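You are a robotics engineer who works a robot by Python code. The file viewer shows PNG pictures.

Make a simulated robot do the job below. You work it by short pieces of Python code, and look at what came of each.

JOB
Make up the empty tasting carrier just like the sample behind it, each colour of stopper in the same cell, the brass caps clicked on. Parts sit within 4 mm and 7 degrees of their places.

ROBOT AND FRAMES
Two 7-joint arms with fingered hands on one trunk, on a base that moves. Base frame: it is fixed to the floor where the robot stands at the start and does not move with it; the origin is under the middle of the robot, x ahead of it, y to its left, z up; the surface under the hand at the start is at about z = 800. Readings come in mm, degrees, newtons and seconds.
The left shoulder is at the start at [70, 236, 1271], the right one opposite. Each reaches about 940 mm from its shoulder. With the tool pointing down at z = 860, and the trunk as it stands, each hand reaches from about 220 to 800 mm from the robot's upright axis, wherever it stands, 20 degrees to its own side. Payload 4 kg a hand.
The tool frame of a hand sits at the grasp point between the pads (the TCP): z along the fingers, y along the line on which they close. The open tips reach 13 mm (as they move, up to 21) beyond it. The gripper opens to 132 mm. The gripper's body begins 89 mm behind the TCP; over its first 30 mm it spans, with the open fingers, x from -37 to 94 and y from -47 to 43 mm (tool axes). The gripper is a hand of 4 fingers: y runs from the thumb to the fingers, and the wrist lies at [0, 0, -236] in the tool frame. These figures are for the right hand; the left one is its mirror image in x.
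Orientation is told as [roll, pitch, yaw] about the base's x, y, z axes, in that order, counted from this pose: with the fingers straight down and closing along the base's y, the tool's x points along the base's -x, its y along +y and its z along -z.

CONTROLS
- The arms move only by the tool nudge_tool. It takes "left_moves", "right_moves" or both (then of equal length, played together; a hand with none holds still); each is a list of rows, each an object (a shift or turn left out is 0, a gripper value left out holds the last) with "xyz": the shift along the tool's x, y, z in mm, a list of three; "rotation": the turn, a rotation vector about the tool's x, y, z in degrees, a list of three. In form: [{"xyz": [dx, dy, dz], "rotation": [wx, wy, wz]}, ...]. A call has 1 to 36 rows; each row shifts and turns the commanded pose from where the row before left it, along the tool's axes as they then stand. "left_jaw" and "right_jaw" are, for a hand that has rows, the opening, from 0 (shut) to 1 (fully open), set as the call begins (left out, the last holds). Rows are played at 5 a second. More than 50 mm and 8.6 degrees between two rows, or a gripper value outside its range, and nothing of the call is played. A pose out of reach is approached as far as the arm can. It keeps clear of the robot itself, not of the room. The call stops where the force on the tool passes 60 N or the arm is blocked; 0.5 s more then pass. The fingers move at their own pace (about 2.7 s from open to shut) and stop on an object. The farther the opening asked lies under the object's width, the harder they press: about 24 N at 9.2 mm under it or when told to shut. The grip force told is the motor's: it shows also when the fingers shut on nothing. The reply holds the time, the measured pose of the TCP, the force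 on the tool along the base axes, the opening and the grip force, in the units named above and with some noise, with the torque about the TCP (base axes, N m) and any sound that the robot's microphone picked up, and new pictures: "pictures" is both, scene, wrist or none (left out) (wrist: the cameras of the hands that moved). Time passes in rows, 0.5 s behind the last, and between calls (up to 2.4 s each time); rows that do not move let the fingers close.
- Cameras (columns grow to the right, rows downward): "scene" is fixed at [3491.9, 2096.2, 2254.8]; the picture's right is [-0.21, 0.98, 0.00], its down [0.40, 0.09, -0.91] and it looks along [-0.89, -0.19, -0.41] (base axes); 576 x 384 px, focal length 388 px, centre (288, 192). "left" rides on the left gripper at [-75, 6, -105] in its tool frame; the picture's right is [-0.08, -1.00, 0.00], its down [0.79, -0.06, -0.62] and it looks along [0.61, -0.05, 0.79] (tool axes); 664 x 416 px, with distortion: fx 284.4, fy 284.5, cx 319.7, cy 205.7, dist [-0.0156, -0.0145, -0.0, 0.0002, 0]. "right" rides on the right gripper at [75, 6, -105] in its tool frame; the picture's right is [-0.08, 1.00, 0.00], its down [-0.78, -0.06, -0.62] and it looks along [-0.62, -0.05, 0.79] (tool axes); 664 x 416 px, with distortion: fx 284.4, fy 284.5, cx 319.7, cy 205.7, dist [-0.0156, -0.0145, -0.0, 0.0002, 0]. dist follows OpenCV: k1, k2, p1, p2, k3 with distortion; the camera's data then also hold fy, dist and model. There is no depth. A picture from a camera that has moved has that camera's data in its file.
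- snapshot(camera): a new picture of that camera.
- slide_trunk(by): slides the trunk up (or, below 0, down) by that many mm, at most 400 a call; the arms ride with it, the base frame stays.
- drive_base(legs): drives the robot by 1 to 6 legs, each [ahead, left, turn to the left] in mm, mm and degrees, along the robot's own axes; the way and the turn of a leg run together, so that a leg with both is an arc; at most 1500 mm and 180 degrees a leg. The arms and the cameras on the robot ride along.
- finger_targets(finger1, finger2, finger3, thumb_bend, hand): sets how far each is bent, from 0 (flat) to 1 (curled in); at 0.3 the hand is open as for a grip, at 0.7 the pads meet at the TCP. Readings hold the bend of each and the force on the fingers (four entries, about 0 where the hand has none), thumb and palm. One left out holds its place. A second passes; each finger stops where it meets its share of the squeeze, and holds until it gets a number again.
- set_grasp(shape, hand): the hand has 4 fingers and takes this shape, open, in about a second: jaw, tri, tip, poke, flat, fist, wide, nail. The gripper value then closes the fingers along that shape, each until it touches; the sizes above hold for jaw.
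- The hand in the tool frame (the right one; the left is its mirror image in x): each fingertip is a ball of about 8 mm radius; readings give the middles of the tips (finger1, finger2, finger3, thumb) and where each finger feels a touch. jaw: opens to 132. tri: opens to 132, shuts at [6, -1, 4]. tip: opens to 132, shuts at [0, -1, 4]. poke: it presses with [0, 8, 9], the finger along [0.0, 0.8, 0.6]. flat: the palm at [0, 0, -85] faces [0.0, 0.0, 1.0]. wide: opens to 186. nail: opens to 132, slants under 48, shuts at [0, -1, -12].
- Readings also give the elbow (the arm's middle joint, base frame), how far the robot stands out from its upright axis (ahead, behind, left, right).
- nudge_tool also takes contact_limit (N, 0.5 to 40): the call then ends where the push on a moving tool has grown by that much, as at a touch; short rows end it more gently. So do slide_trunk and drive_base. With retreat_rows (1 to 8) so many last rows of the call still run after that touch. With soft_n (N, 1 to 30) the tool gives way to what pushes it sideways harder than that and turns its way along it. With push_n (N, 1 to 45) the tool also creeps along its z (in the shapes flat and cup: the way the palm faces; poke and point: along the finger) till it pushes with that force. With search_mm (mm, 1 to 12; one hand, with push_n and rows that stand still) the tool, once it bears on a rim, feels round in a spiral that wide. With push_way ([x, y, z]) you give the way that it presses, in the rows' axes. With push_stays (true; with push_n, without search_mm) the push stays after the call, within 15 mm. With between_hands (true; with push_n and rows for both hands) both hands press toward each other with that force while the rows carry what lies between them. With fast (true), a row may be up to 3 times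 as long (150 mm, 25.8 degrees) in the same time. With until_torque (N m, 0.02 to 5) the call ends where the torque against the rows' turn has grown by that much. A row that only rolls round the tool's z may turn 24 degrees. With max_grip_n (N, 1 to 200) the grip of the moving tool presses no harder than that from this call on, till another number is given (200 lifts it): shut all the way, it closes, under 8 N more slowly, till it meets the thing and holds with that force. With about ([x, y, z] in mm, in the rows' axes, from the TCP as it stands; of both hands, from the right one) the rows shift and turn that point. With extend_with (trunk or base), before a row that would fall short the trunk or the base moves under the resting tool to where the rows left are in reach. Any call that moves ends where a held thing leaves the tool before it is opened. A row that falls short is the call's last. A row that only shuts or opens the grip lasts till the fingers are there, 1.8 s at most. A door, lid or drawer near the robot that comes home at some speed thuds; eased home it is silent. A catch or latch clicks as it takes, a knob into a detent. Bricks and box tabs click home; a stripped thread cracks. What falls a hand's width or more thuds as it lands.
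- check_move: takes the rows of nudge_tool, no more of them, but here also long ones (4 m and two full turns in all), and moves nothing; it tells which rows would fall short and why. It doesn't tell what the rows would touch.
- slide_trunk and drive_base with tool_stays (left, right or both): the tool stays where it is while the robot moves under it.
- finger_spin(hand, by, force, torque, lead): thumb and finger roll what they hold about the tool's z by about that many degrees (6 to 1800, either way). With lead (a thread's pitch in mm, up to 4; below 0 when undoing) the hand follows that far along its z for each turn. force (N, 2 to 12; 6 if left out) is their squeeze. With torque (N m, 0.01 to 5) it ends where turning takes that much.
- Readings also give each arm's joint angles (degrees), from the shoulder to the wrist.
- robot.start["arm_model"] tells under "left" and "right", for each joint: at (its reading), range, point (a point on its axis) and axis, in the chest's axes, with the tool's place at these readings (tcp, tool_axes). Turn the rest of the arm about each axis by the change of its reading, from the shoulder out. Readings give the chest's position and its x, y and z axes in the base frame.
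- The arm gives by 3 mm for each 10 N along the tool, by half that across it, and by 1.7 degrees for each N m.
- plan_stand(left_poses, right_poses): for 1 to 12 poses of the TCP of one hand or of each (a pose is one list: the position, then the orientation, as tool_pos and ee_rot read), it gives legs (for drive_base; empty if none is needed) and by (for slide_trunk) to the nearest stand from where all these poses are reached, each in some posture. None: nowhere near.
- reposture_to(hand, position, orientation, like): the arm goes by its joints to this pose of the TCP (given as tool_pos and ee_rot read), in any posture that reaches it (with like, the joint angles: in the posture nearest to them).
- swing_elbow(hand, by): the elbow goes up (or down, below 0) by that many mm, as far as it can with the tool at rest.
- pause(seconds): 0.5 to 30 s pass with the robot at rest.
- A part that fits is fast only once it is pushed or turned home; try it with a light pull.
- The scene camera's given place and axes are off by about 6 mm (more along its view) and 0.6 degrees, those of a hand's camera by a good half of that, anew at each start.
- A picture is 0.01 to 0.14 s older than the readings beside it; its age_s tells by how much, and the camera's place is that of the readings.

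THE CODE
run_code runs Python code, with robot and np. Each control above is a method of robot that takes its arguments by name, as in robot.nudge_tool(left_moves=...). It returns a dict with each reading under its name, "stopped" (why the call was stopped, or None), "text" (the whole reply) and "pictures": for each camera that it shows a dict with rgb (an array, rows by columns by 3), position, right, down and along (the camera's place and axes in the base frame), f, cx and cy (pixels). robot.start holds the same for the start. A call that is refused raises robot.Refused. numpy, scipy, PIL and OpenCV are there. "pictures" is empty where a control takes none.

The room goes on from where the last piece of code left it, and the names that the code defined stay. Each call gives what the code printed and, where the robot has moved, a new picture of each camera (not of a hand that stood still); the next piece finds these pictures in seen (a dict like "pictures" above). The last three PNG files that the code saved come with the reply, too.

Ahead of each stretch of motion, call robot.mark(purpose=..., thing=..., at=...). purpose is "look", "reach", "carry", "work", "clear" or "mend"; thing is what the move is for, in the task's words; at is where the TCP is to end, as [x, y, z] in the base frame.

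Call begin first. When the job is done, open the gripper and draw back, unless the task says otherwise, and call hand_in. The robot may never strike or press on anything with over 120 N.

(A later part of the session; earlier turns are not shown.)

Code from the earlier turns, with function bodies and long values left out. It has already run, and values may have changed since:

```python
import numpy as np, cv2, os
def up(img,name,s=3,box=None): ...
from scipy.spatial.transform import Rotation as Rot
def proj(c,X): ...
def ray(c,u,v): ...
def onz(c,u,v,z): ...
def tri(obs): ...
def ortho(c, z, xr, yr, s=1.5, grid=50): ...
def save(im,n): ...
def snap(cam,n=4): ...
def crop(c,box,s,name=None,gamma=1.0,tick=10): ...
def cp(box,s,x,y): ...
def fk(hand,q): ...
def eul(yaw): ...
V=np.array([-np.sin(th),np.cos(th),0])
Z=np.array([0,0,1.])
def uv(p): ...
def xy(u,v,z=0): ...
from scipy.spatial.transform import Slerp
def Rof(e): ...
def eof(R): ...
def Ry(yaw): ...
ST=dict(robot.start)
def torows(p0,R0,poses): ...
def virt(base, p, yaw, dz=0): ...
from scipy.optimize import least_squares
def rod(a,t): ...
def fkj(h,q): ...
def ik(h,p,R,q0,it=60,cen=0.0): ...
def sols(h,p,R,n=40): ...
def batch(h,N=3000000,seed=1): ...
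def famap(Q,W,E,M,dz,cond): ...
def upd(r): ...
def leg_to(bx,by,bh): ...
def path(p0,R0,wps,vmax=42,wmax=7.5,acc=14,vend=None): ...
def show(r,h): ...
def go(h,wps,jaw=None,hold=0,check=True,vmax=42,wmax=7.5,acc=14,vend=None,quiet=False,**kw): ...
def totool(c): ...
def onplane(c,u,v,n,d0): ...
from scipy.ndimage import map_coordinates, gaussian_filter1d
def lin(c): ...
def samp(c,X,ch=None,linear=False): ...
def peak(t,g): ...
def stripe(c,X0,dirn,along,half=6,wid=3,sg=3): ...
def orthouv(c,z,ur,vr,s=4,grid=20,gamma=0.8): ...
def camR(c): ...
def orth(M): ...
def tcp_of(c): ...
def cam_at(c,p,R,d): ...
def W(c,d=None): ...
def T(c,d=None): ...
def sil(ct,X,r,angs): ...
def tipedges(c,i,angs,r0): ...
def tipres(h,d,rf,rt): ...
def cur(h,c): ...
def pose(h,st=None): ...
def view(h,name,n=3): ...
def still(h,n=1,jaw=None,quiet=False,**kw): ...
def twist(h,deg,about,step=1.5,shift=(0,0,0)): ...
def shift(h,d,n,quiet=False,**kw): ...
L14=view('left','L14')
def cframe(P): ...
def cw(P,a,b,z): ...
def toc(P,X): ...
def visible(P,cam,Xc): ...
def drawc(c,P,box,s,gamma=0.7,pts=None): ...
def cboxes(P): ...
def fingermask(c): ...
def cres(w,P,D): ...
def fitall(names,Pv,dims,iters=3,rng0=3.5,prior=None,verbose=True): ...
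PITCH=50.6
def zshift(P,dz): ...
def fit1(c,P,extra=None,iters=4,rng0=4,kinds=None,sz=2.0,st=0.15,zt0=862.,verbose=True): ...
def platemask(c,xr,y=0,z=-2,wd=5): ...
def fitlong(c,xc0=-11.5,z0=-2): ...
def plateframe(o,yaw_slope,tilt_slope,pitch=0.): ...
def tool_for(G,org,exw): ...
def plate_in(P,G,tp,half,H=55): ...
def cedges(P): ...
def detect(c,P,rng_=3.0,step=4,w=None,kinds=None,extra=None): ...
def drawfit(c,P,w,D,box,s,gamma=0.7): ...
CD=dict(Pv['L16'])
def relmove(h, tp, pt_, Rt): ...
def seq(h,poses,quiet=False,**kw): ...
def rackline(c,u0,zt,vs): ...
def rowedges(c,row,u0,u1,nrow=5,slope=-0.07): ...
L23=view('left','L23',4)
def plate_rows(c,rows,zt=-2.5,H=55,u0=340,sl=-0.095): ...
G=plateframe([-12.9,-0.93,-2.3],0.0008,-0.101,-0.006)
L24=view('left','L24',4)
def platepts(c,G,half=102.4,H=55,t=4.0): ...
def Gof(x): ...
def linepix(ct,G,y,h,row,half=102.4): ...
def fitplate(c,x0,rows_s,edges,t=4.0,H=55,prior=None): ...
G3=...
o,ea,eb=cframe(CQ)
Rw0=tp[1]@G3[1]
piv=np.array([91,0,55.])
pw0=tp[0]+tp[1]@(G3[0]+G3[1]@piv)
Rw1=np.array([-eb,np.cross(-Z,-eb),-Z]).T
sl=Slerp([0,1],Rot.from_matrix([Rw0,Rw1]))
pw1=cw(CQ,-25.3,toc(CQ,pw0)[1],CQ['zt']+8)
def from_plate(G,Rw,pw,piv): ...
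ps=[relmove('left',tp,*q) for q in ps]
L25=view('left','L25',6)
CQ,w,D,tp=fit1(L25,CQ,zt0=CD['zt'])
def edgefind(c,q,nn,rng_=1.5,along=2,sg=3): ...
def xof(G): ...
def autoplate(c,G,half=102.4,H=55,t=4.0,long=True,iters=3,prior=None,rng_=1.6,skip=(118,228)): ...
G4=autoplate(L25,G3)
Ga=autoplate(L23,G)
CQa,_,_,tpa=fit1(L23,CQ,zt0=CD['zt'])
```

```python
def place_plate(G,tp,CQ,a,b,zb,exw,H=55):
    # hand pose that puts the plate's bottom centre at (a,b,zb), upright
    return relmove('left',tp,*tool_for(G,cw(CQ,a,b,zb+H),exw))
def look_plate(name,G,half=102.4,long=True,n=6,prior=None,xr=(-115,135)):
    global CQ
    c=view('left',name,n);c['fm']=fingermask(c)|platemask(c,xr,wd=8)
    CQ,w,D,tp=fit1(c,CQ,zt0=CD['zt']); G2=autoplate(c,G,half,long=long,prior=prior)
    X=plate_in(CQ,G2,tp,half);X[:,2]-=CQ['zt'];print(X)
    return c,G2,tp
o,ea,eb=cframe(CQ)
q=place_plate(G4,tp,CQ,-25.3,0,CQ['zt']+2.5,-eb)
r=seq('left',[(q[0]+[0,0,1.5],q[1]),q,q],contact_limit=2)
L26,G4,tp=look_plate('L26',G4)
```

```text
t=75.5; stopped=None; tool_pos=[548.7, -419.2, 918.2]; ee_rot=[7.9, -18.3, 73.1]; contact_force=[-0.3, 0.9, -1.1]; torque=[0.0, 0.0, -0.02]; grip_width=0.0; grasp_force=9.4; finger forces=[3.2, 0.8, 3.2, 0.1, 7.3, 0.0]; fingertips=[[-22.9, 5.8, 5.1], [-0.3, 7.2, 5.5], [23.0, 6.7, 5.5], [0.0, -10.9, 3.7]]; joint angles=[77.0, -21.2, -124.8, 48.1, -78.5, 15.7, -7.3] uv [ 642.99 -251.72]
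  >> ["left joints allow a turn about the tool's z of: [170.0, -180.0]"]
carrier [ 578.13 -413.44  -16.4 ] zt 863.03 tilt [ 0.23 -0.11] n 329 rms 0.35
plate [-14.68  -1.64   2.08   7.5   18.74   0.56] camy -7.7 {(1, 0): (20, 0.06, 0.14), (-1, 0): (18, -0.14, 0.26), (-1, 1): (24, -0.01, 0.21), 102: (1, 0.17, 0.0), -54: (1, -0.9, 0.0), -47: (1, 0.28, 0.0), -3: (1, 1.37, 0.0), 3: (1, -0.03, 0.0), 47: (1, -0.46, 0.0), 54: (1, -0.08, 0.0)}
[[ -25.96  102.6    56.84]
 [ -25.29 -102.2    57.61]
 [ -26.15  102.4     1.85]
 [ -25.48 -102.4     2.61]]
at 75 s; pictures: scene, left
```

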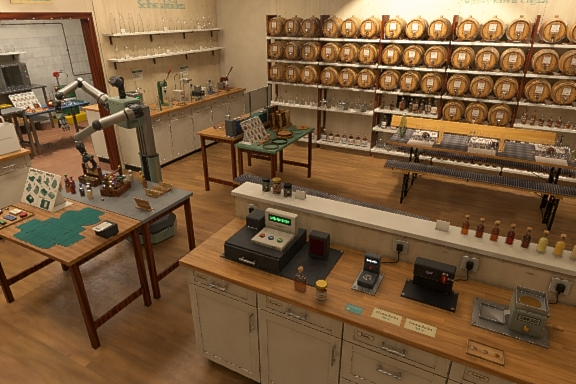

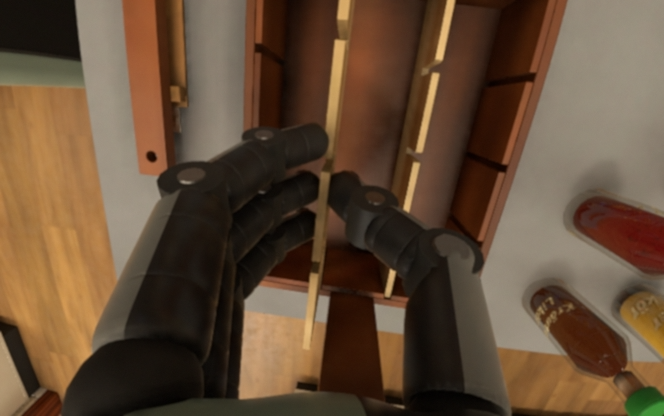

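```python
o,ea,eb=cframe(CQ)
q=place_plate(G4,tp,CQ,-25.3,0,CQ['zt']+1.5,-eb)
print(robot.check_move(left_moves=torows(*pose('left'),[(q[0]-[0,0,d],q[1]) for d in (10,20,30,40,50,60)]))['text'])
r=seq('left',[q,q],contact_limit=2)
L27,G4,tp=look_plate('L27',G4)
```

```text
left hand would fall short: row 2, 3, 4, 5, 6 (row 2: the arm would meet the robot's body; short by 5.0 mm and 0.0 degrees; the last pose is in reach with the trunk moved by -50.0 mm; with extend_with the robot looks for a place from which the rows are in reach)
left fingertips at the last pose, as now bent (base frame): [[550.0, -396.0, 862.0], [542.0, -417.0, 855.0], [537.0, -438.0, 847.0], [559.0, -422.0, 853.0]]
t=76.2; stopped=None; tool_pos=[549.0, -420.5, 918.2]; ee_rot=[7.8, -18.4, 73.1]; contact_force=[0.3, 0.4, -0.1]; torque=[-0.02, -0.02, 0.0]; grip_width=0.0; grasp_force=8.9; finger forces=[3.1, 0.6, 3.2, 0.0, 7.2, 0.0]; fingertips=[[-22.9, 5.8, 5.1], [-0.3, 7.2, 5.5], [23.0, 6.7, 5.5], [0.0, -10.9, 3.7]]; joint angles=[76.8, -21.6, -125.1, 47.2, -78.4, 15.9, -7.6] uv [ 643.64 -252.89]
  >> ["left joints allow a turn about the tool's z of: [170.0, -180.0]"]
carrier [ 578.85 -413.06  -16.34] zt 861.97 tilt [ 0.23 -0.04] n 316 rms 0.32
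plate [-14.89  -1.65   2.08   7.51  18.84   0.55] camy -7.73 {(1, 0): (20, 0.06, 0.15), (-1, 0): (18, -0.14, 0.27), (-1, 1): (23, -0.02, 0.23), 102: (1, 0.02, 0.0), -54: (1, -0.29, 0.0), -47: (1, 0.89, 0.0), -3: (1, -0.51, 0.0), 3: (1, 0.44, 0.0), 47: (1, -0.18, 0.0), 54: (1, 0.1, 0.0)}
[[ -25.52  101.39   55.67]
 [ -24.66 -103.4    56.58]
 [ -25.63  101.15    0.67]
 [ -24.77 -103.65    1.59]]
at 76 s; pictures: scene
```

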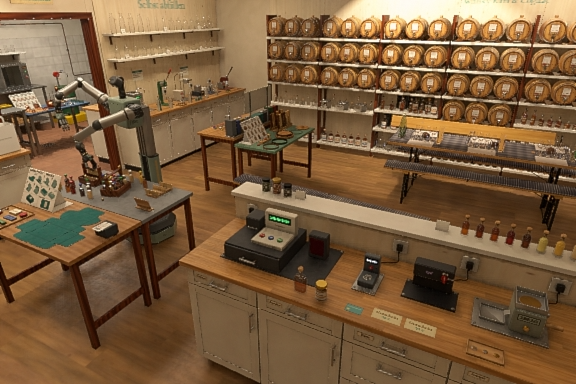

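```python
o,ea,eb=cframe(CQ)
q=place_plate(G4,tp,CQ,-25.3,0,CQ['zt']+1.5,-eb)
r=seq('left',[q,q],contact_limit=2)
L28,G4,tp=look_plate('L28',G4)
```

```text
t=77.1; stopped=None; tool_pos=[548.4, -418.5, 918.5]; ee_rot=[7.8, -19.1, 72.6]; contact_force=[-0.4, 0.2, 0.0]; torque=[0.01, 0.0, 0.0]; grip_width=0.0; grasp_force=8.6; finger forces=[3.3, 0.6, 3.5, 0.0, 7.5, 0.1]; fingertips=[[-22.9, 5.8, 5.1], [-0.3, 7.2, 5.5], [23.6, 4.7, 5.3], [0.0, -10.9, 3.7]]; joint angles=[76.8, -22.2, -125.7, 46.7, -79.0, 16.1, -8.0] uv [ 642.51 -251.13]
  >> ["left joints allow a turn about the tool's z of: [170.0, -180.0]"]
carrier [ 577.1  -413.4   -16.48] zt 864.32 tilt [ 0.17 -0.03] n 332 rms 0.39
plate [-14.97  -1.43   2.25   7.77  19.42   0.05] camy -8.87 {(1, 0): (20, 0.02, 0.15), (-1, 0): (20, -0.08, 0.31), (-1, 1): (25, -0.03, 0.27), 102: (1, -0.0, 0.0), -54: (1, -0.28, 0.0), -47: (1, 0.99, 0.0), -3: (1, -0.85, 0.0), 3: (1, 0.44, 0.0), 47: (1, -0.19, 0.0), 54: (1, 0.15, 0.0)}
[[ -26.    102.73   56.96]
 [ -25.31 -102.07   57.16]
 [ -25.65  102.67    1.96]
 [ -24.96 -102.13    2.16]]
at 77 s; pictures: scene
```

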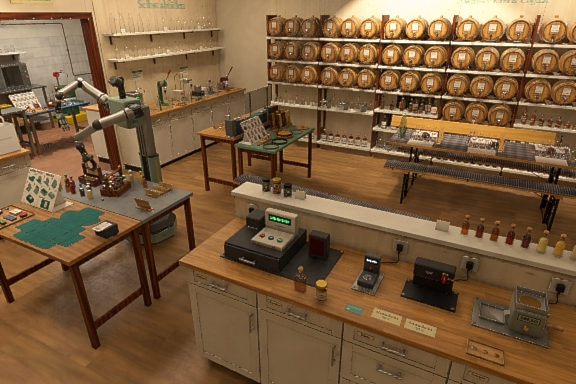

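```python
L28b=view('left','L28b',10)
def endzoom(c,G,tp,P,box,s=14,H=56.8,half=102.4,gamma=0.6):
    w=W(c); Rr=tp[1]@tcp_of(c)[1].T
    for k in('right','down','along'): w[k]=Rr@w[k]
    im=crop(c,box,s,None,gamma); im2=im.copy()
    def ln(Xs,col):
        q=((proj(w,Xs)-box[:2]+.5)*s).astype(int)
        for i in range(len(q)-1): cv2.line(im2,tuple(q[i].tolist()),tuple(q[i+1].tolist()),col,1)
    for a0 in(-25.3,25.3):
        ln(cw(P,np.array([a0-8,a0-2.5,a0-2.5,a0+2.5,a0+2.5,a0+8]),np.array([-P['Bi'],-P['Bi'],-P['bi'],-P['bi'],-P['Bi'],-P['Bi']]),np.full(6,P['zt'])),(0,255,0))
        for q in(-2.5,2.5): ln(cw(P,np.array([a0+q]*2),np.array([-P['Bi']]*2),np.array([P['zt'],P['zf']])),(0,255,0))
    pts=np.array([[half-40,-2,H],[half,-2,H],[half,2,H],[half-40,2,H]]);ln((pts@G[1].T+G[0])@tp[1].T+tp[0],(255,0,255))
    pts=np.array([[half,-2,H],[half,-2,0]]);ln((pts@G[1].T+G[0])@tp[1].T+tp[0],(255,0,255))
    return np.hstack([im,im2])
save(endzoom(L28b,G4,tp,CQ,(295,245,345,315)),'a.png')
save(endzoom(L28b,G4,tp,CQ,(360,255,410,315)),'b.png')
```

```text
at 77 s; pictures: a.png, b.png
```

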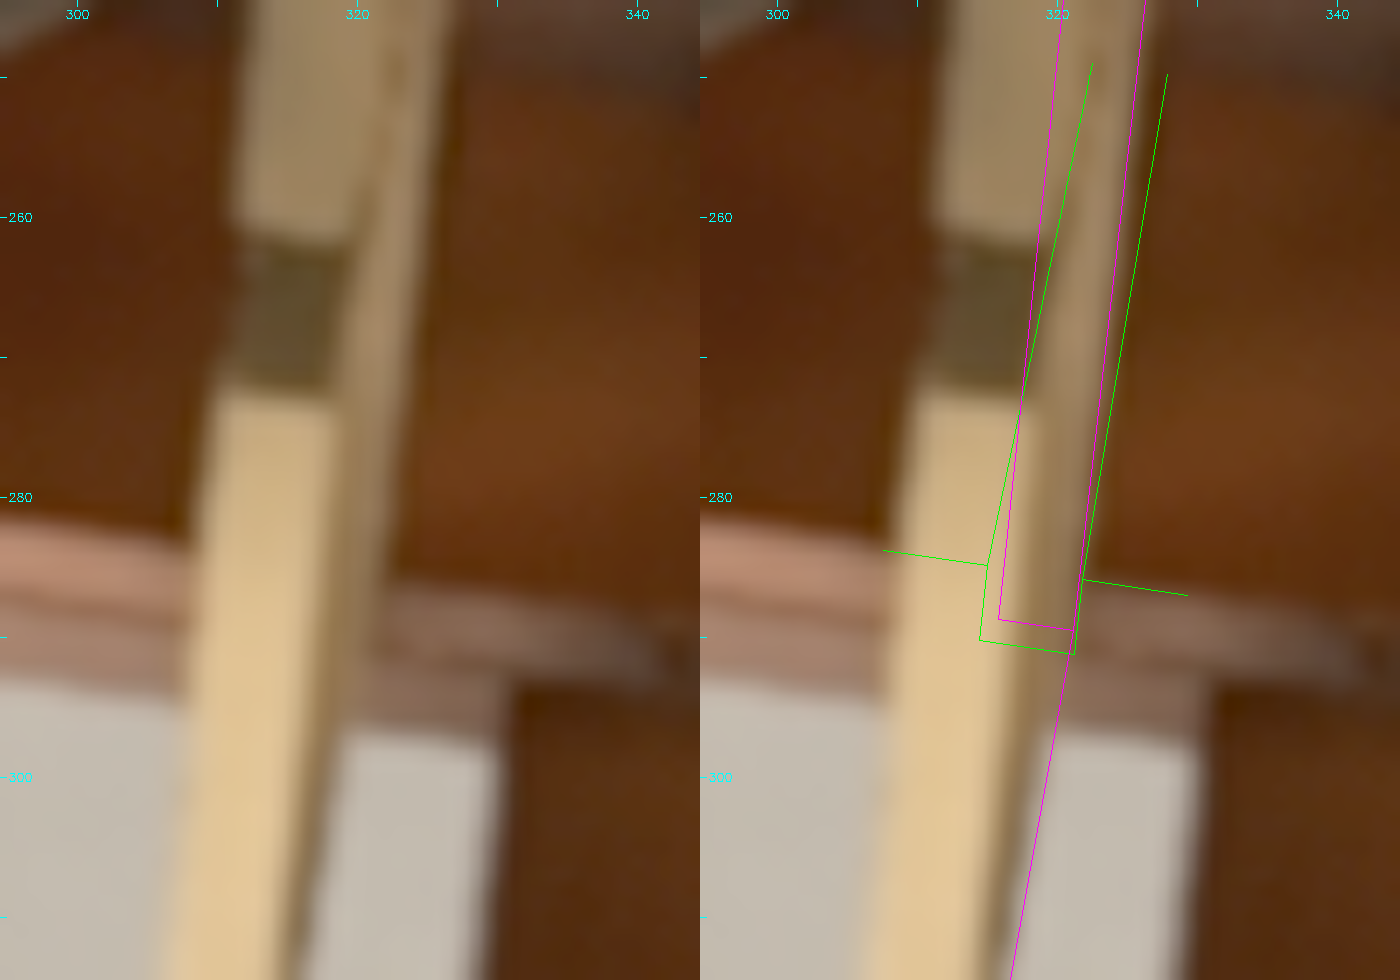

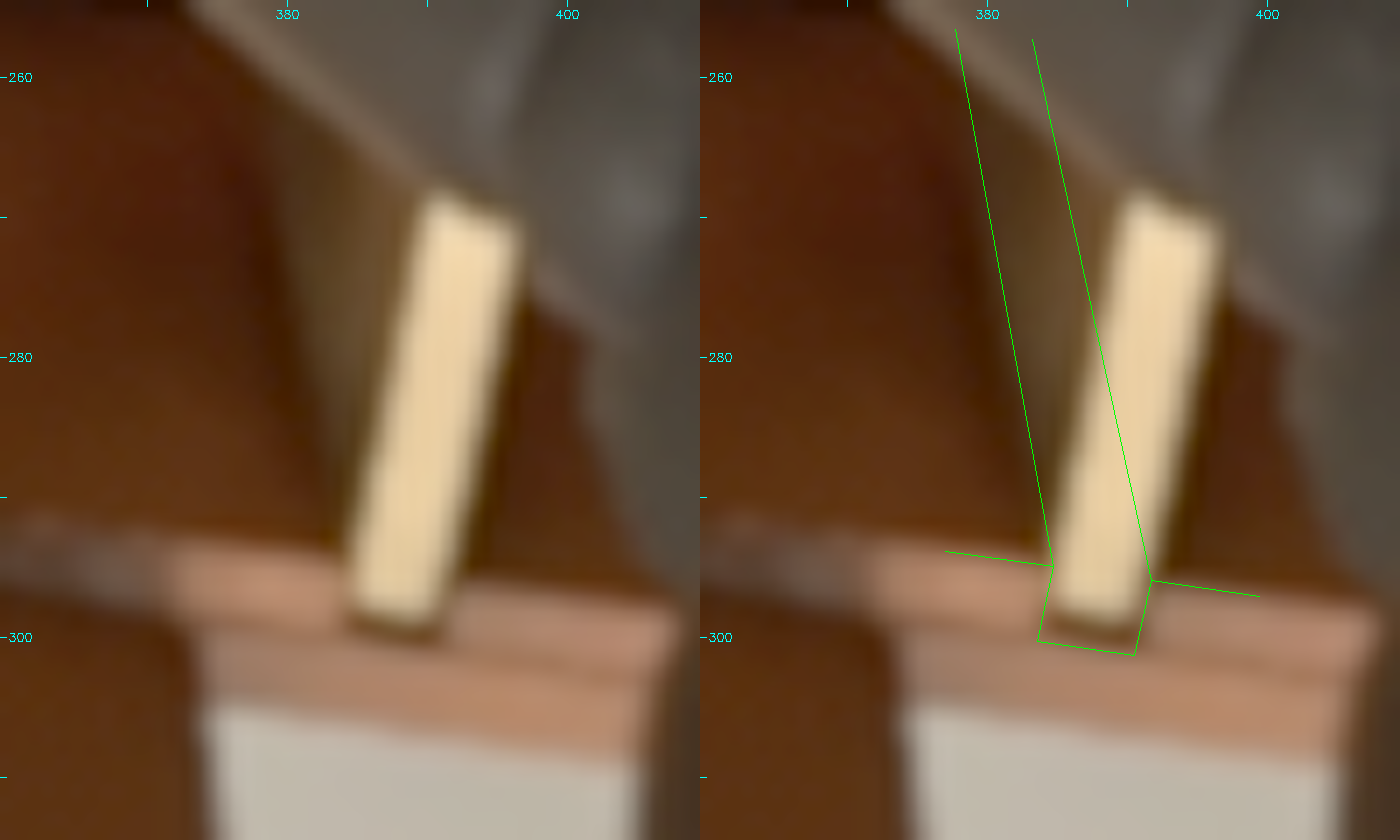

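```python
o,ea,eb=cframe(CQ); p,R=pose('left')
Rz=Rot.from_euler('z',-0.3,degrees=True).as_matrix()
q=(p-0.9*ea-[0,0,0.8],Rz@R)
r=seq('left',[q,q],contact_limit=2.5)
L29,G4,tp=look_plate('L29',G4)
save(endzoom(L29,G4,tp,CQ,(295,245,345,315)),'a.png')
```

```text
t=77.7; stopped=None; tool_pos=[548.0, -419.4, 917.7]; ee_rot=[7.8, -19.1, 72.6]; contact_force=[-0.7, 0.3, 0.0]; torque=[0.03, -0.01, 0.04]; grip_width=0.1; grasp_force=9.1; finger forces=[3.2, 0.6, 3.5, 0.1, 7.5, 0.0]; fingertips=[[-22.9, 5.8, 5.1], [-0.3, 7.2, 5.5], [23.6, 4.7, 5.3], [0.2, -10.8, 2.8]]; joint angles=[76.6, -22.4, -125.8, 46.5, -78.9, 16.2, -8.1] uv [ 642.37 -252.1 ]
  >> ["left joints allow a turn about the tool's z of: [170.0, -180.0]"]
carrier [ 578.39 -414.3   -16.46] zt 862.25 tilt [ 0.2  -0.07] n 324 rms 0.33
plate [-14.88  -1.34   2.27   7.88  19.56  -0.06] camy -9.27 {(1, 0): (20, 0.0, 0.14), (-1, 0): (20, -0.07, 0.31), (-1, 1): (25, -0.02, 0.24), 102: (1, 0.05, 0.0), -54: (1, -0.53, 0.0), -47: (1, 0.73, 0.0), 3: (1, 0.08, 0.0), 47: (1, -0.23, 0.0), 54: (1, 0.02, 0.0)}
[[ -26.99  102.28   55.53]
 [ -25.85 -102.51   56.29]
 [ -26.5   102.08    0.53]
 [ -25.36 -102.71    1.29]]
at 78 s; pictures: scene, a.png
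```

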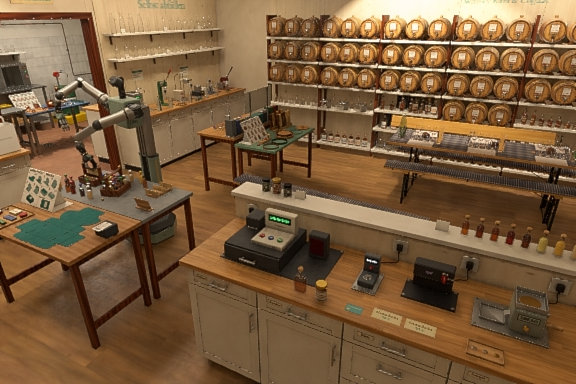

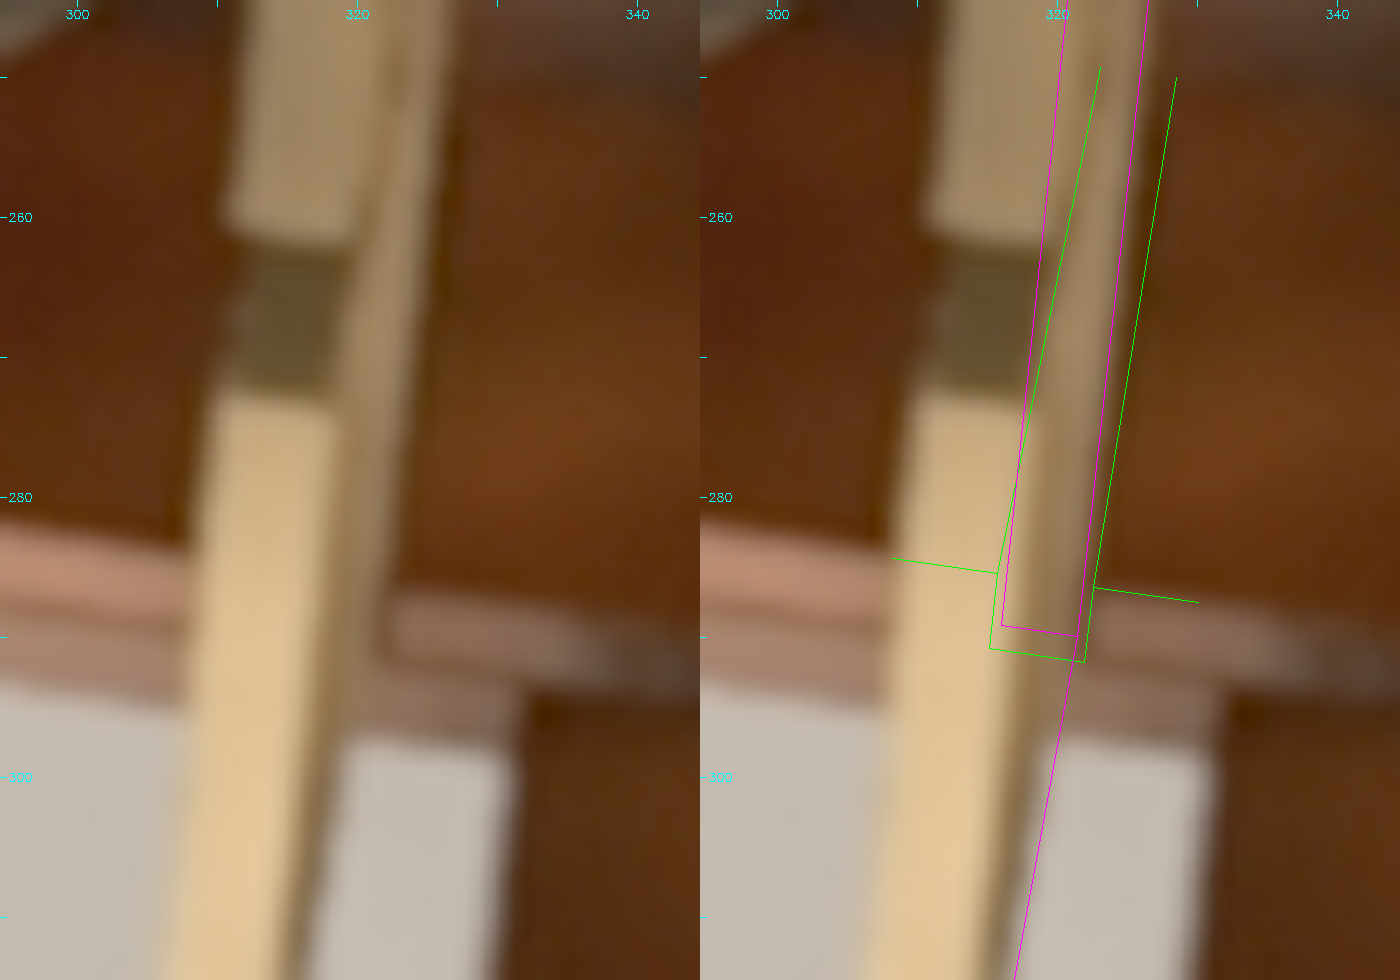

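```python
o,ea,eb=cframe(CQ); p,R=pose('left')
Rz=Rot.from_euler('z',-0.35,degrees=True).as_matrix()
q=(p+0.55*ea+0.2*eb,Rz@R)
r=seq('left',[q,(q[0]-[0,0,1],q[1]),(q[0]-[0,0,2],q[1])],contact_limit=2.5)
L30,G4,tp=look_plate('L30',G4)
save(endzoom(L30,G4,tp,CQ,(295,245,345,315)),'a.png')
```

```text
t=78.6; stopped=None; tool_pos=[549.2, -418.5, 916.4]; ee_rot=[7.7, -19.0, 72.1]; contact_force=[0.0, 0.5, -0.6]; torque=[0.01, 0.02, 0.02]; grip_width=0.1; grasp_force=9.2; finger forces=[3.2, 0.6, 3.5, 0.0, 7.5, 0.1]; fingertips=[[-22.9, 5.8, 5.1], [-0.3, 7.2, 5.5], [23.6, 4.7, 5.3], [0.2, -10.8, 2.8]]; joint angles=[76.5, -22.5, -126.2, 46.3, -78.8, 16.2, -8.6] uv [ 643.28 -250.91]
  >> ["left joints allow a turn about the tool's z of: [160.0, -180.0]"]
carrier [ 578.81 -412.49  -16.36] zt 863.04 tilt [ 0.2  -0.07] n 316 rms 0.32
plate [-14.87  -1.34   2.26   7.87  19.52  -0.07] camy -9.26 {(1, 0): (20, 0.0, 0.14), (-1, 0): (20, -0.08, 0.32), (-1, 1): (25, -0.01, 0.26), 102: (1, 0.05, 0.0), -54: (1, -0.56, 0.0), -47: (1, 0.64, 0.0), 3: (1, 0.09, 0.0), 47: (1, -0.26, 0.0), 54: (1, 0.02, 0.0)}
[[ -25.47  103.1    54.42]
 [ -26.19 -101.7    54.79]
 [ -25.08  103.     -0.58]
 [ -25.8  -101.8    -0.21]]
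at 79 s; pictures: scene, a.png
```

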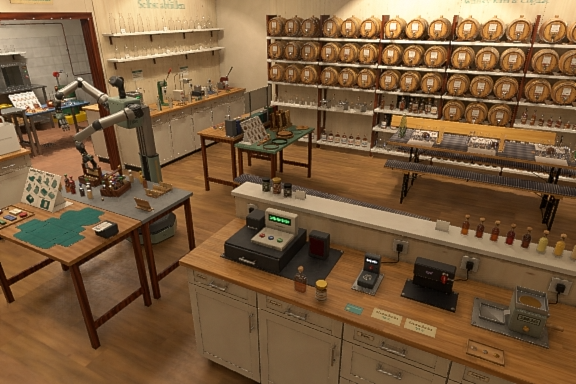

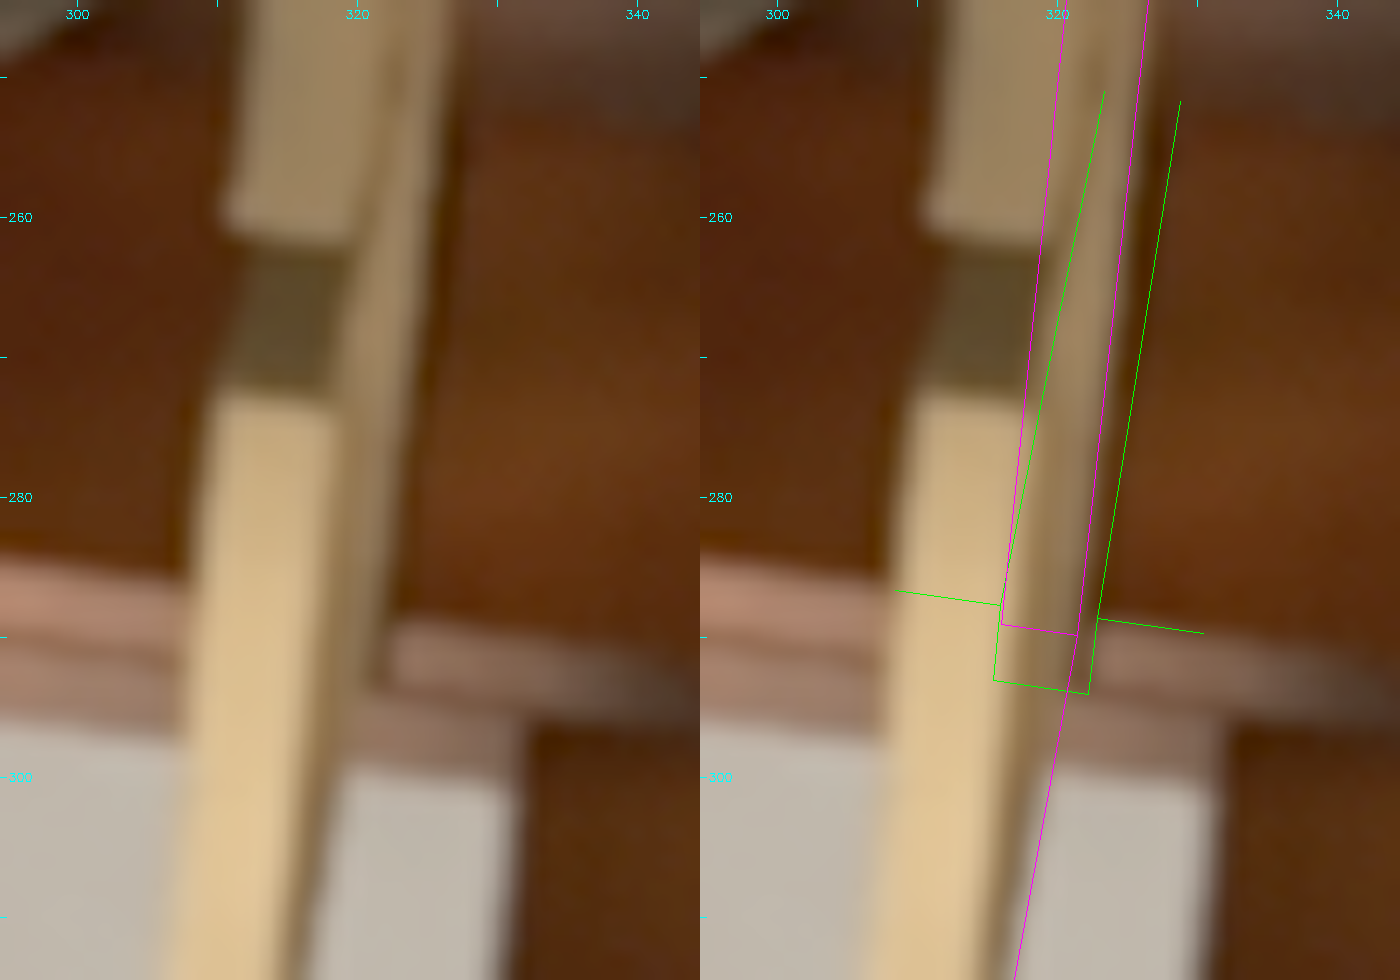

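```python
robot.mark(purpose='carry',thing='second long divider',at=[float(x) for x in pose('left')[0]-[0,0,55]])
r=upd(robot.slide_trunk(by=-6,contact_limit=2.5)); show(r,'left')
L31,G5,tp=look_plate('L31',G4,n=3)
ok=abs(xof(G5)[4]-xof(G4)[4])<0.7
print(ok)
if ok:
    r=upd(robot.slide_trunk(by=-53,contact_limit=3)); show(r,'left')
    L32,G5,tp=look_plate('L32',G5,n=3)
    crop(L32,(100,0,560,400),3,'a.png',0.7,20)
```

```text
t=79.8; stopped=None; tool_pos=[547.9, -417.9, 910.2]; ee_rot=[7.7, -19.0, 72.1]; contact_force=[-0.5, 0.0, -0.1]; torque=[0.02, 0.01, -0.01]; grip_width=0.1; grasp_force=8.9; finger forces=[3.3, 0.6, 3.4, 0.0, 7.4, 0.0]; fingertips=[[-22.9, 5.8, 5.1], [-0.3, 7.2, 5.5], [23.6, 4.7, 5.3], [0.2, -10.8, 2.8]]; joint angles=[75.7, -22.5, -125.3, 45.2, -79.4, 15.1, -9.5] uv [ 641.86 -250.69]
carrier [ 577.97 -412.42  -16.3 ] zt 862.87 tilt [ 0.21 -0.02] n 301 rms 0.37
plate [-14.84  -1.25   2.35   8.12  19.8   -0.29] camy -10.02 {(1, 0): (20, -0.03, 0.16), (-1, 0): (19, -0.05, 0.33), (-1, 1): (25, 0.01, 0.19), 102: (1, 0.06, 0.0), -54: (1, -0.75, 0.0), -47: (1, 0.53, 0.0), 3: (1, 0.16, 0.0), 47: (1, -0.31, 0.0), 54: (1, -0.01, 0.0)}
[[ -25.98  103.19   47.9 ]
 [ -26.09 -101.6    49.29]
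 [ -25.33  102.82   -7.09]
 [ -25.45 -101.98   -5.7 ]]
True
t=83.7; stopped=the force on the tool changed by as much as was asked; the commanded pose is now the measured one; tool_pos=[549.4, -419.7, 859.6]; ee_rot=[7.7, -19.0, 72.1]; contact_force=[1.9, -0.2, 1.0]; torque=[-0.02, -0.02, 0.01]; grip_width=0.8; grasp_force=8.9; finger forces=[3.4, 1.1, 3.0, 0.0, 9.6, 0.0]; fingertips=[[-22.9, 5.8, 5.1], [-0.3, 7.2, 5.5], [23.6, 4.7, 5.3], [0.2, -10.8, 2.8]]; joint angles=[75.4, -22.7, -125.4, 44.7, -79.4, 15.1, -9.6] uv [ 643.8  -252.01]
  >> ['stopped: the force on the tool changed by as much as was asked; the commanded pose is now the measured one']
carrier [ 578.5  -413.2   -16.47] zt 862.75 tilt [ 0.34 -0.06] n 254 rms 0.37
plate [-14.81  -1.41   1.76   7.33  19.57  -0.08] camy -8.05 {(1, 0): (20, -0.28, 0.23), (-1, 0): (20, 0.2, 0.14), (-1, 1): (20, -0.06, 0.35), 102: (1, 0.12, 0.0), -54: (1, -0.8, 0.0), -47: (1, 0.46, 0.0), -3: (1, 0.77, 0.0), 3: (1, 0.03, 0.0), 47: (1, -0.62, 0.0), 54: (1, -0.23, 0.0)}
[[ -25.75  102.16   -1.78]
 [ -25.77 -102.64   -1.41]
 [ -25.82  102.06  -56.78]
 [ -25.83 -102.74  -56.41]]
at 84 s; pictures: scene, right, left, a.png
```

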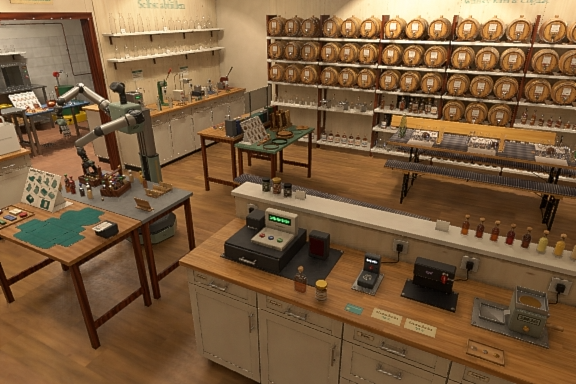

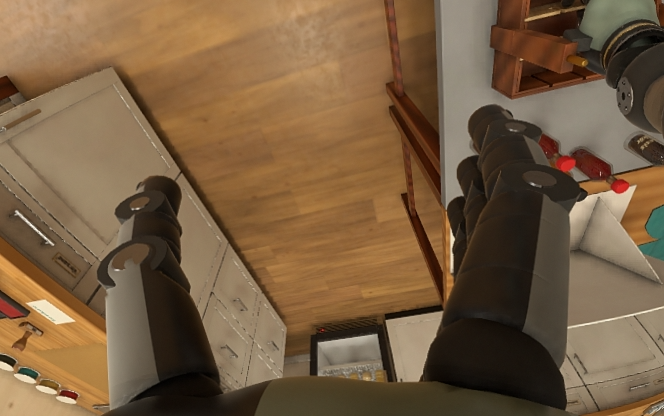

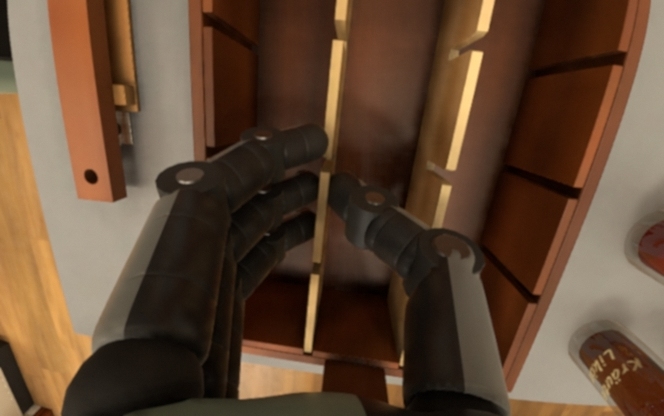

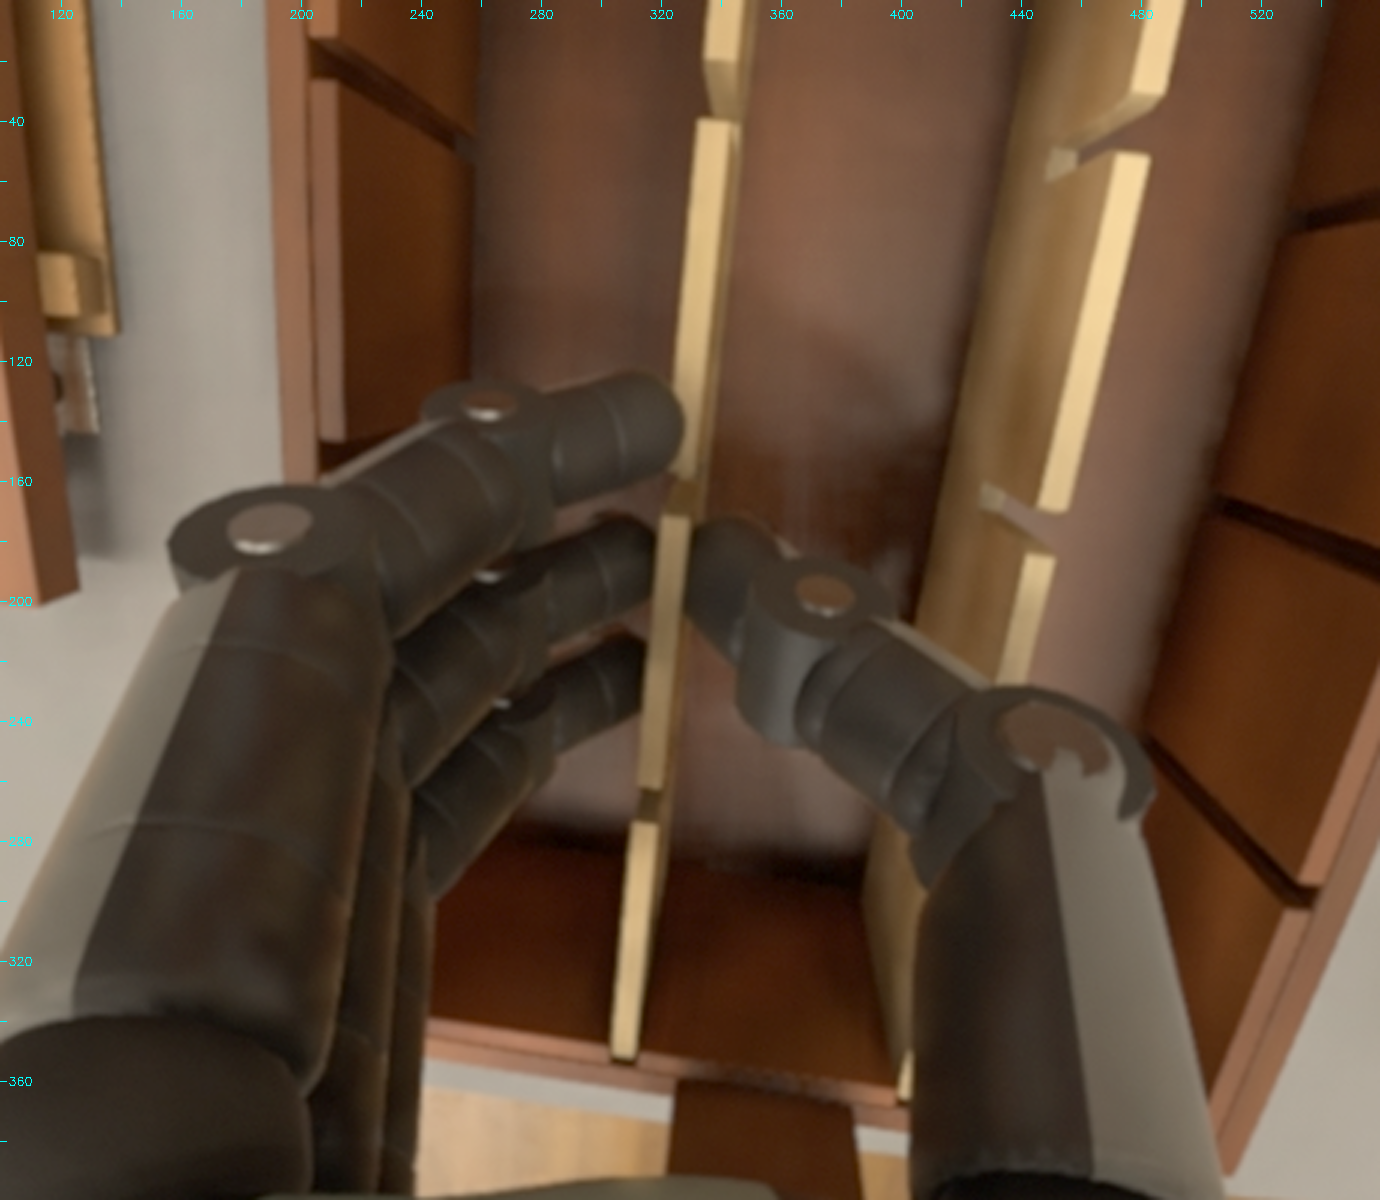

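```python
ct=T(L14)
for n,p,x in [('f hub1',(257,133.5),-33),('f hub1 out',(235,136),-33),('f hub2',(184,176),-35),('f hub2 out',(151,181),-35),('t hub1',(371,197),-10),('t hub1 out',(394,200),-10),('t hub2',(447,241),-12),('t hub2 out',(479,259),-12)]:
    print(n,onplane(ct,*p,[1,0,0],x))
# silhouettes of the first links, assuming they are round about x=-23 (finger) and x=0 (thumb)
for n,p,x in [('f prox out',(135,225),-28),('f prox out',(92,345),-28),('f knuckle out',(65,400),-28),('t prox out',(478,300),-5),('t prox out',(492,390),-5),('t prox in',(402,320),-5),('t prox in',(402,390),-5)]:
    print(n,onplane(ct,*p,[1,0,0],x))
R3=view('right','R3',4)
crop(R3,(470,0,664,130),8,'a.png',0.7)
crop(L14,(0,80,664,416),2.4,'b.png',0.5,20)
```

```text
f hub1 [-33.    23.98 -11.81]
f hub1 out [-33.    30.77 -14.91]
f hub2 [-35.    36.49 -43.71]
f hub2 out [-35.    43.31 -46.73]
t hub1 [-10.   -19.81 -13.1 ]
t hub1 out [-10.   -28.87 -14.16]
t hub2 [-12.   -41.25 -37.89]
t hub2 out [-12.   -48.93 -45.16]
f prox out [-28.    45.24 -55.02]
f prox out [-28.    38.3  -83.07]
f knuckle out [-28.    37.66 -91.15]
t prox out [ -5.   -47.22 -55.18]
t prox out [ -5.   -40.07 -79.59]
t prox in [ -5.   -22.41 -62.5 ]
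t prox in [ -5.   -18.58 -79.77]
at 84 s; pictures: a.png, b.png
```

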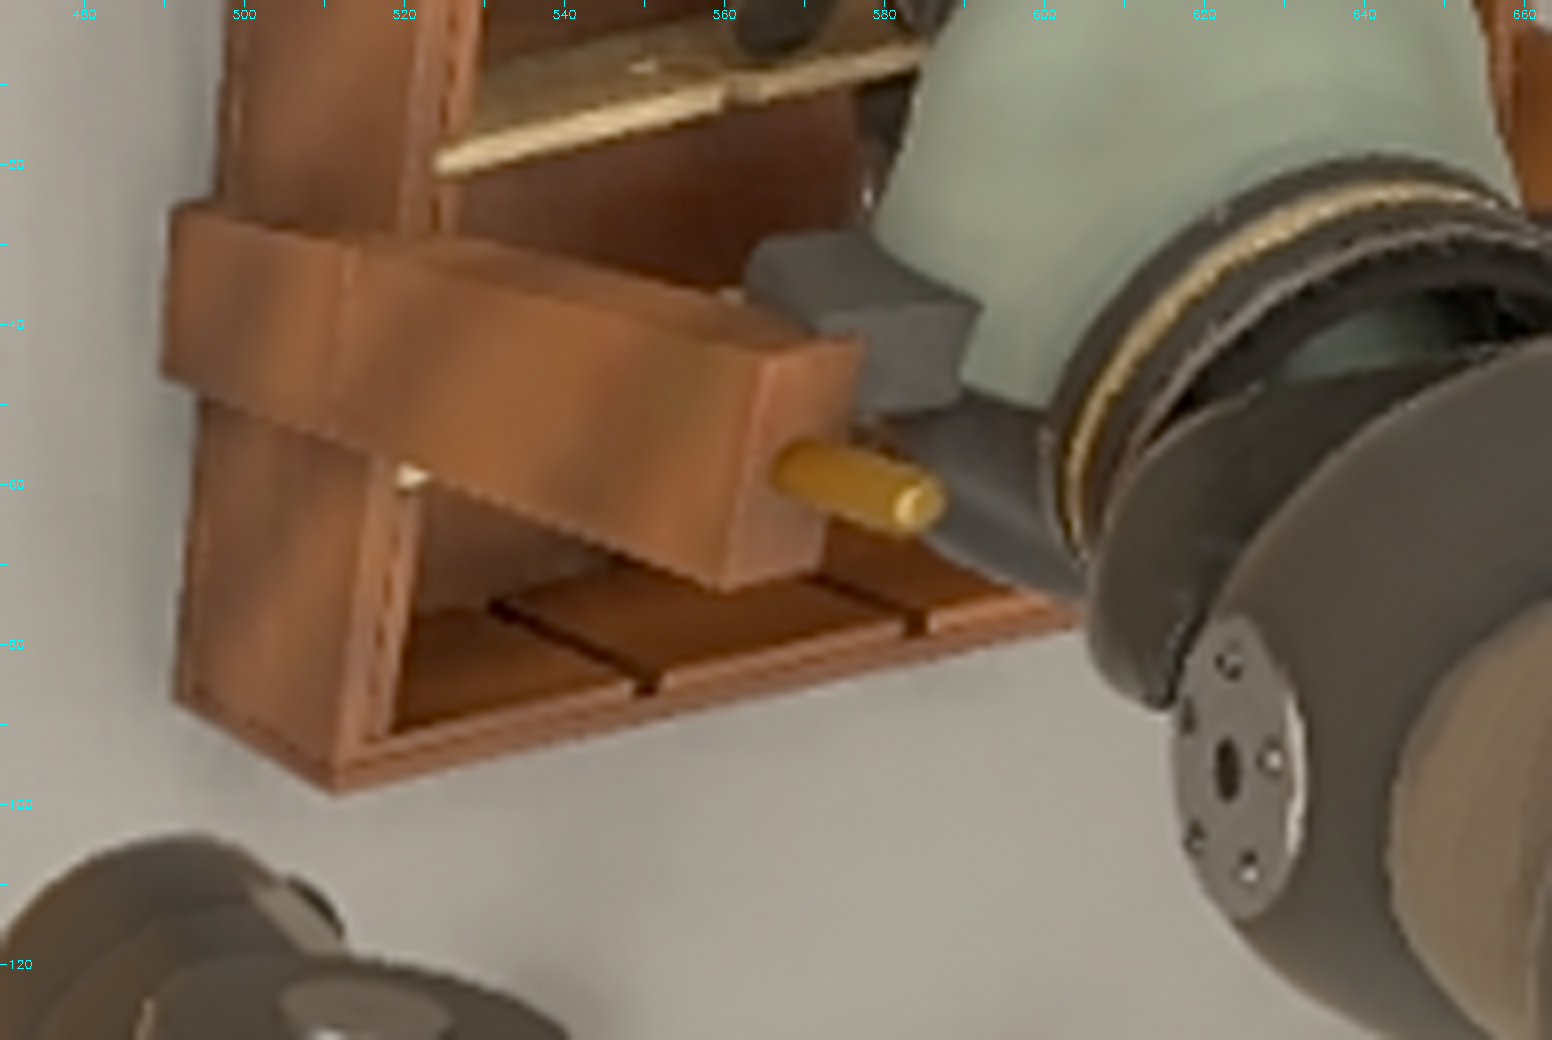

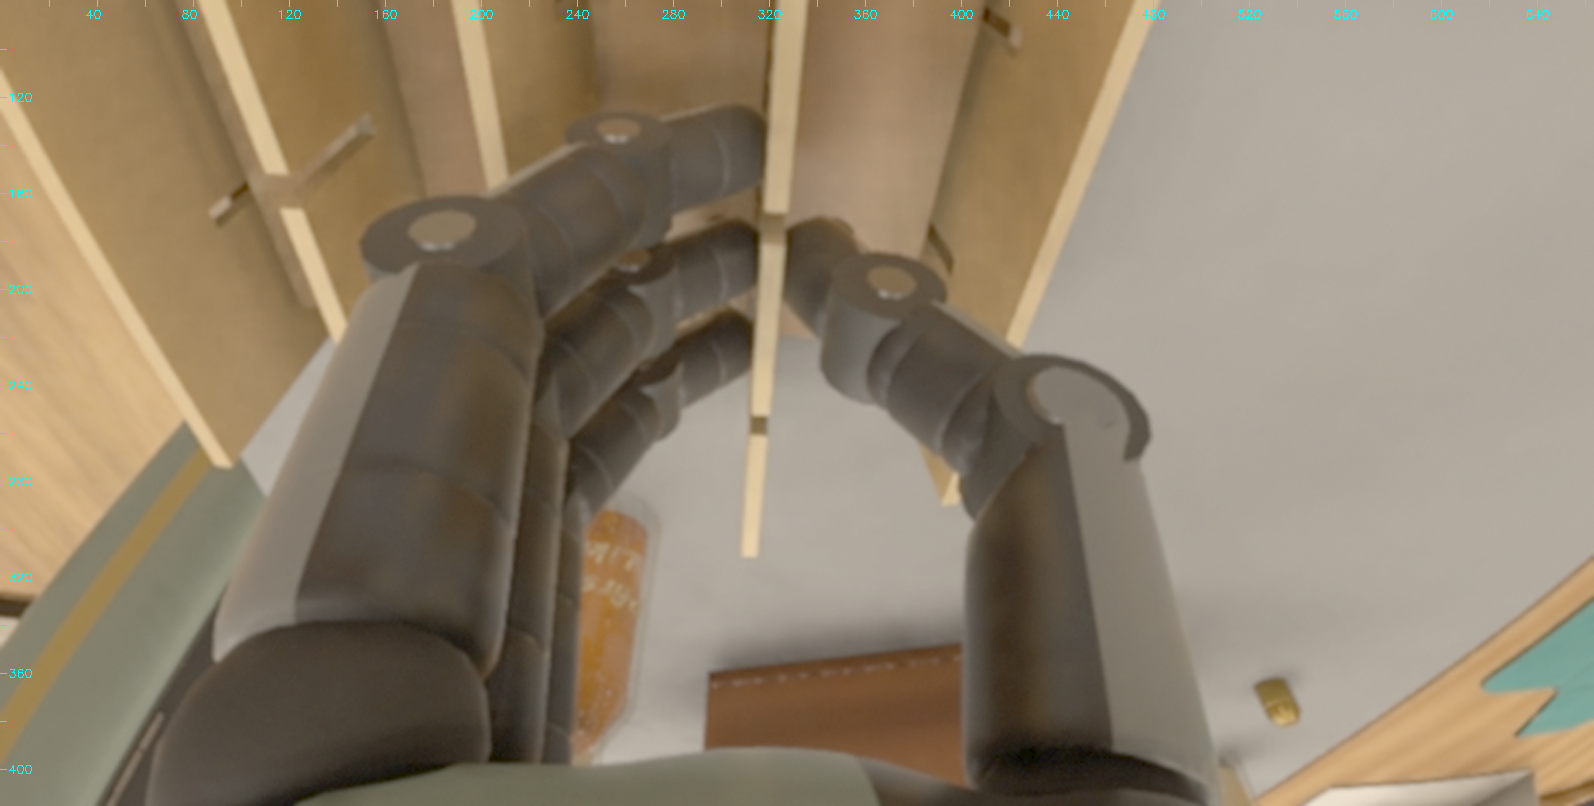

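```python
p,R=pose('left')
robot.mark(purpose='clear',thing='second long divider',at=[float(x) for x in p+[0,0,59]])
r=still('left',1,jaw=0.13)
r=upd(robot.slide_trunk(by=59,contact_limit=6)); show(r,'left'); assert not r['stopped']
p,R=pose('left')
robot.mark(purpose='reach',thing='first short divider',at=[float(x) for x in xy(646,496,857)])
r=go('left',[(p+[0,0,95]+8*V,Ry(74)),(xy(655,-130,1045),Ry(74)),(xy(650,200,1050),Ry(74)),(xy(647,440,985),Ry(74.5)),(xy(646,497,913),Ry(74.5))],vmax=47,acc=14)
L33=view('left','L33')
save(orthouv(W(L33),860.5,(540,700),(360,590),5),'a.png'); print(uv(pose('left')[0]),pose('left')[0],eof(pose('left')[1]))
```

```text
t=85.0; stopped=None; tool_pos=[548.4, -418.7, 859.7]; ee_rot=[7.7, -19.0, 72.1]; contact_force=[0.6, 0.8, 0.9]; torque=[0.0, 0.04, 0.02]; grip_width=19.1; grasp_force=0.1; finger forces=[0.0, 0.1, 0.0, 0.0, 0.0, 0.1]; fingertips=[[-22.6, 15.8, 5.0], [0.5, 16.0, 5.1], [23.3, 15.9, 5.0], [-0.1, -19.2, 2.8]]; joint angles=[75.4, -22.7, -125.4, 44.8, -79.4, 15.0, -9.6] uv [ 642.57 -251.32]
  >> ["left joints allow a turn about the tool's z of: [160.0, -180.0]"]
t=89.3; stopped=None; tool_pos=[547.8, -419.0, 918.7]; ee_rot=[7.7, -19.0, 72.1]; contact_force=[-0.1, -0.8, -0.7]; torque=[0.04, -0.01, 0.0]; grip_width=18.9; grasp_force=0.0; finger forces=[0.0, 0.0, 0.0, 0.1, 0.0, 0.0]; fingertips=[[-22.6, 15.8, 5.0], [0.5, 16.0, 5.1], [22.6, 17.1, 4.8], [-0.1, -19.2, 2.8]]; joint angles=[75.3, -22.6, -125.0, 44.6, -79.8, 14.7, -9.9] uv [ 642.07 -251.77]
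t=95.2; stopped=None; tool_pos=[758.7, 299.6, 915.2]; ee_rot=[-0.1, -0.2, 74.4]; contact_force=[0.3, 0.2, 0.2]; torque=[0.03, 0.01, -0.02]; grip_width=18.9; grasp_force=0.2; finger forces=[0.1, 0.0, 0.1, 0.0, 0.1, 0.0]; fingertips=[[-22.6, 15.8, 5.0], [0.5, 16.0, 5.1], [22.6, 17.1, 4.8], [-0.1, -19.2, 2.8]]; joint angles=[78.9, 84.5, -125.1, 71.5, -44.9, 12.0, -86.2] uv [646.73 497.12]
  >> ["left joints allow a turn about the tool's z of: [90.0, -260.0]"]
  rows 23 err [ 0.73 -0.09  2.2 ]
[646.35 494.78] [757.69 297.45 913.53] [-0.11 -0.14 74.34]
at 95 s; pictures: scene, right, left, a.png
```

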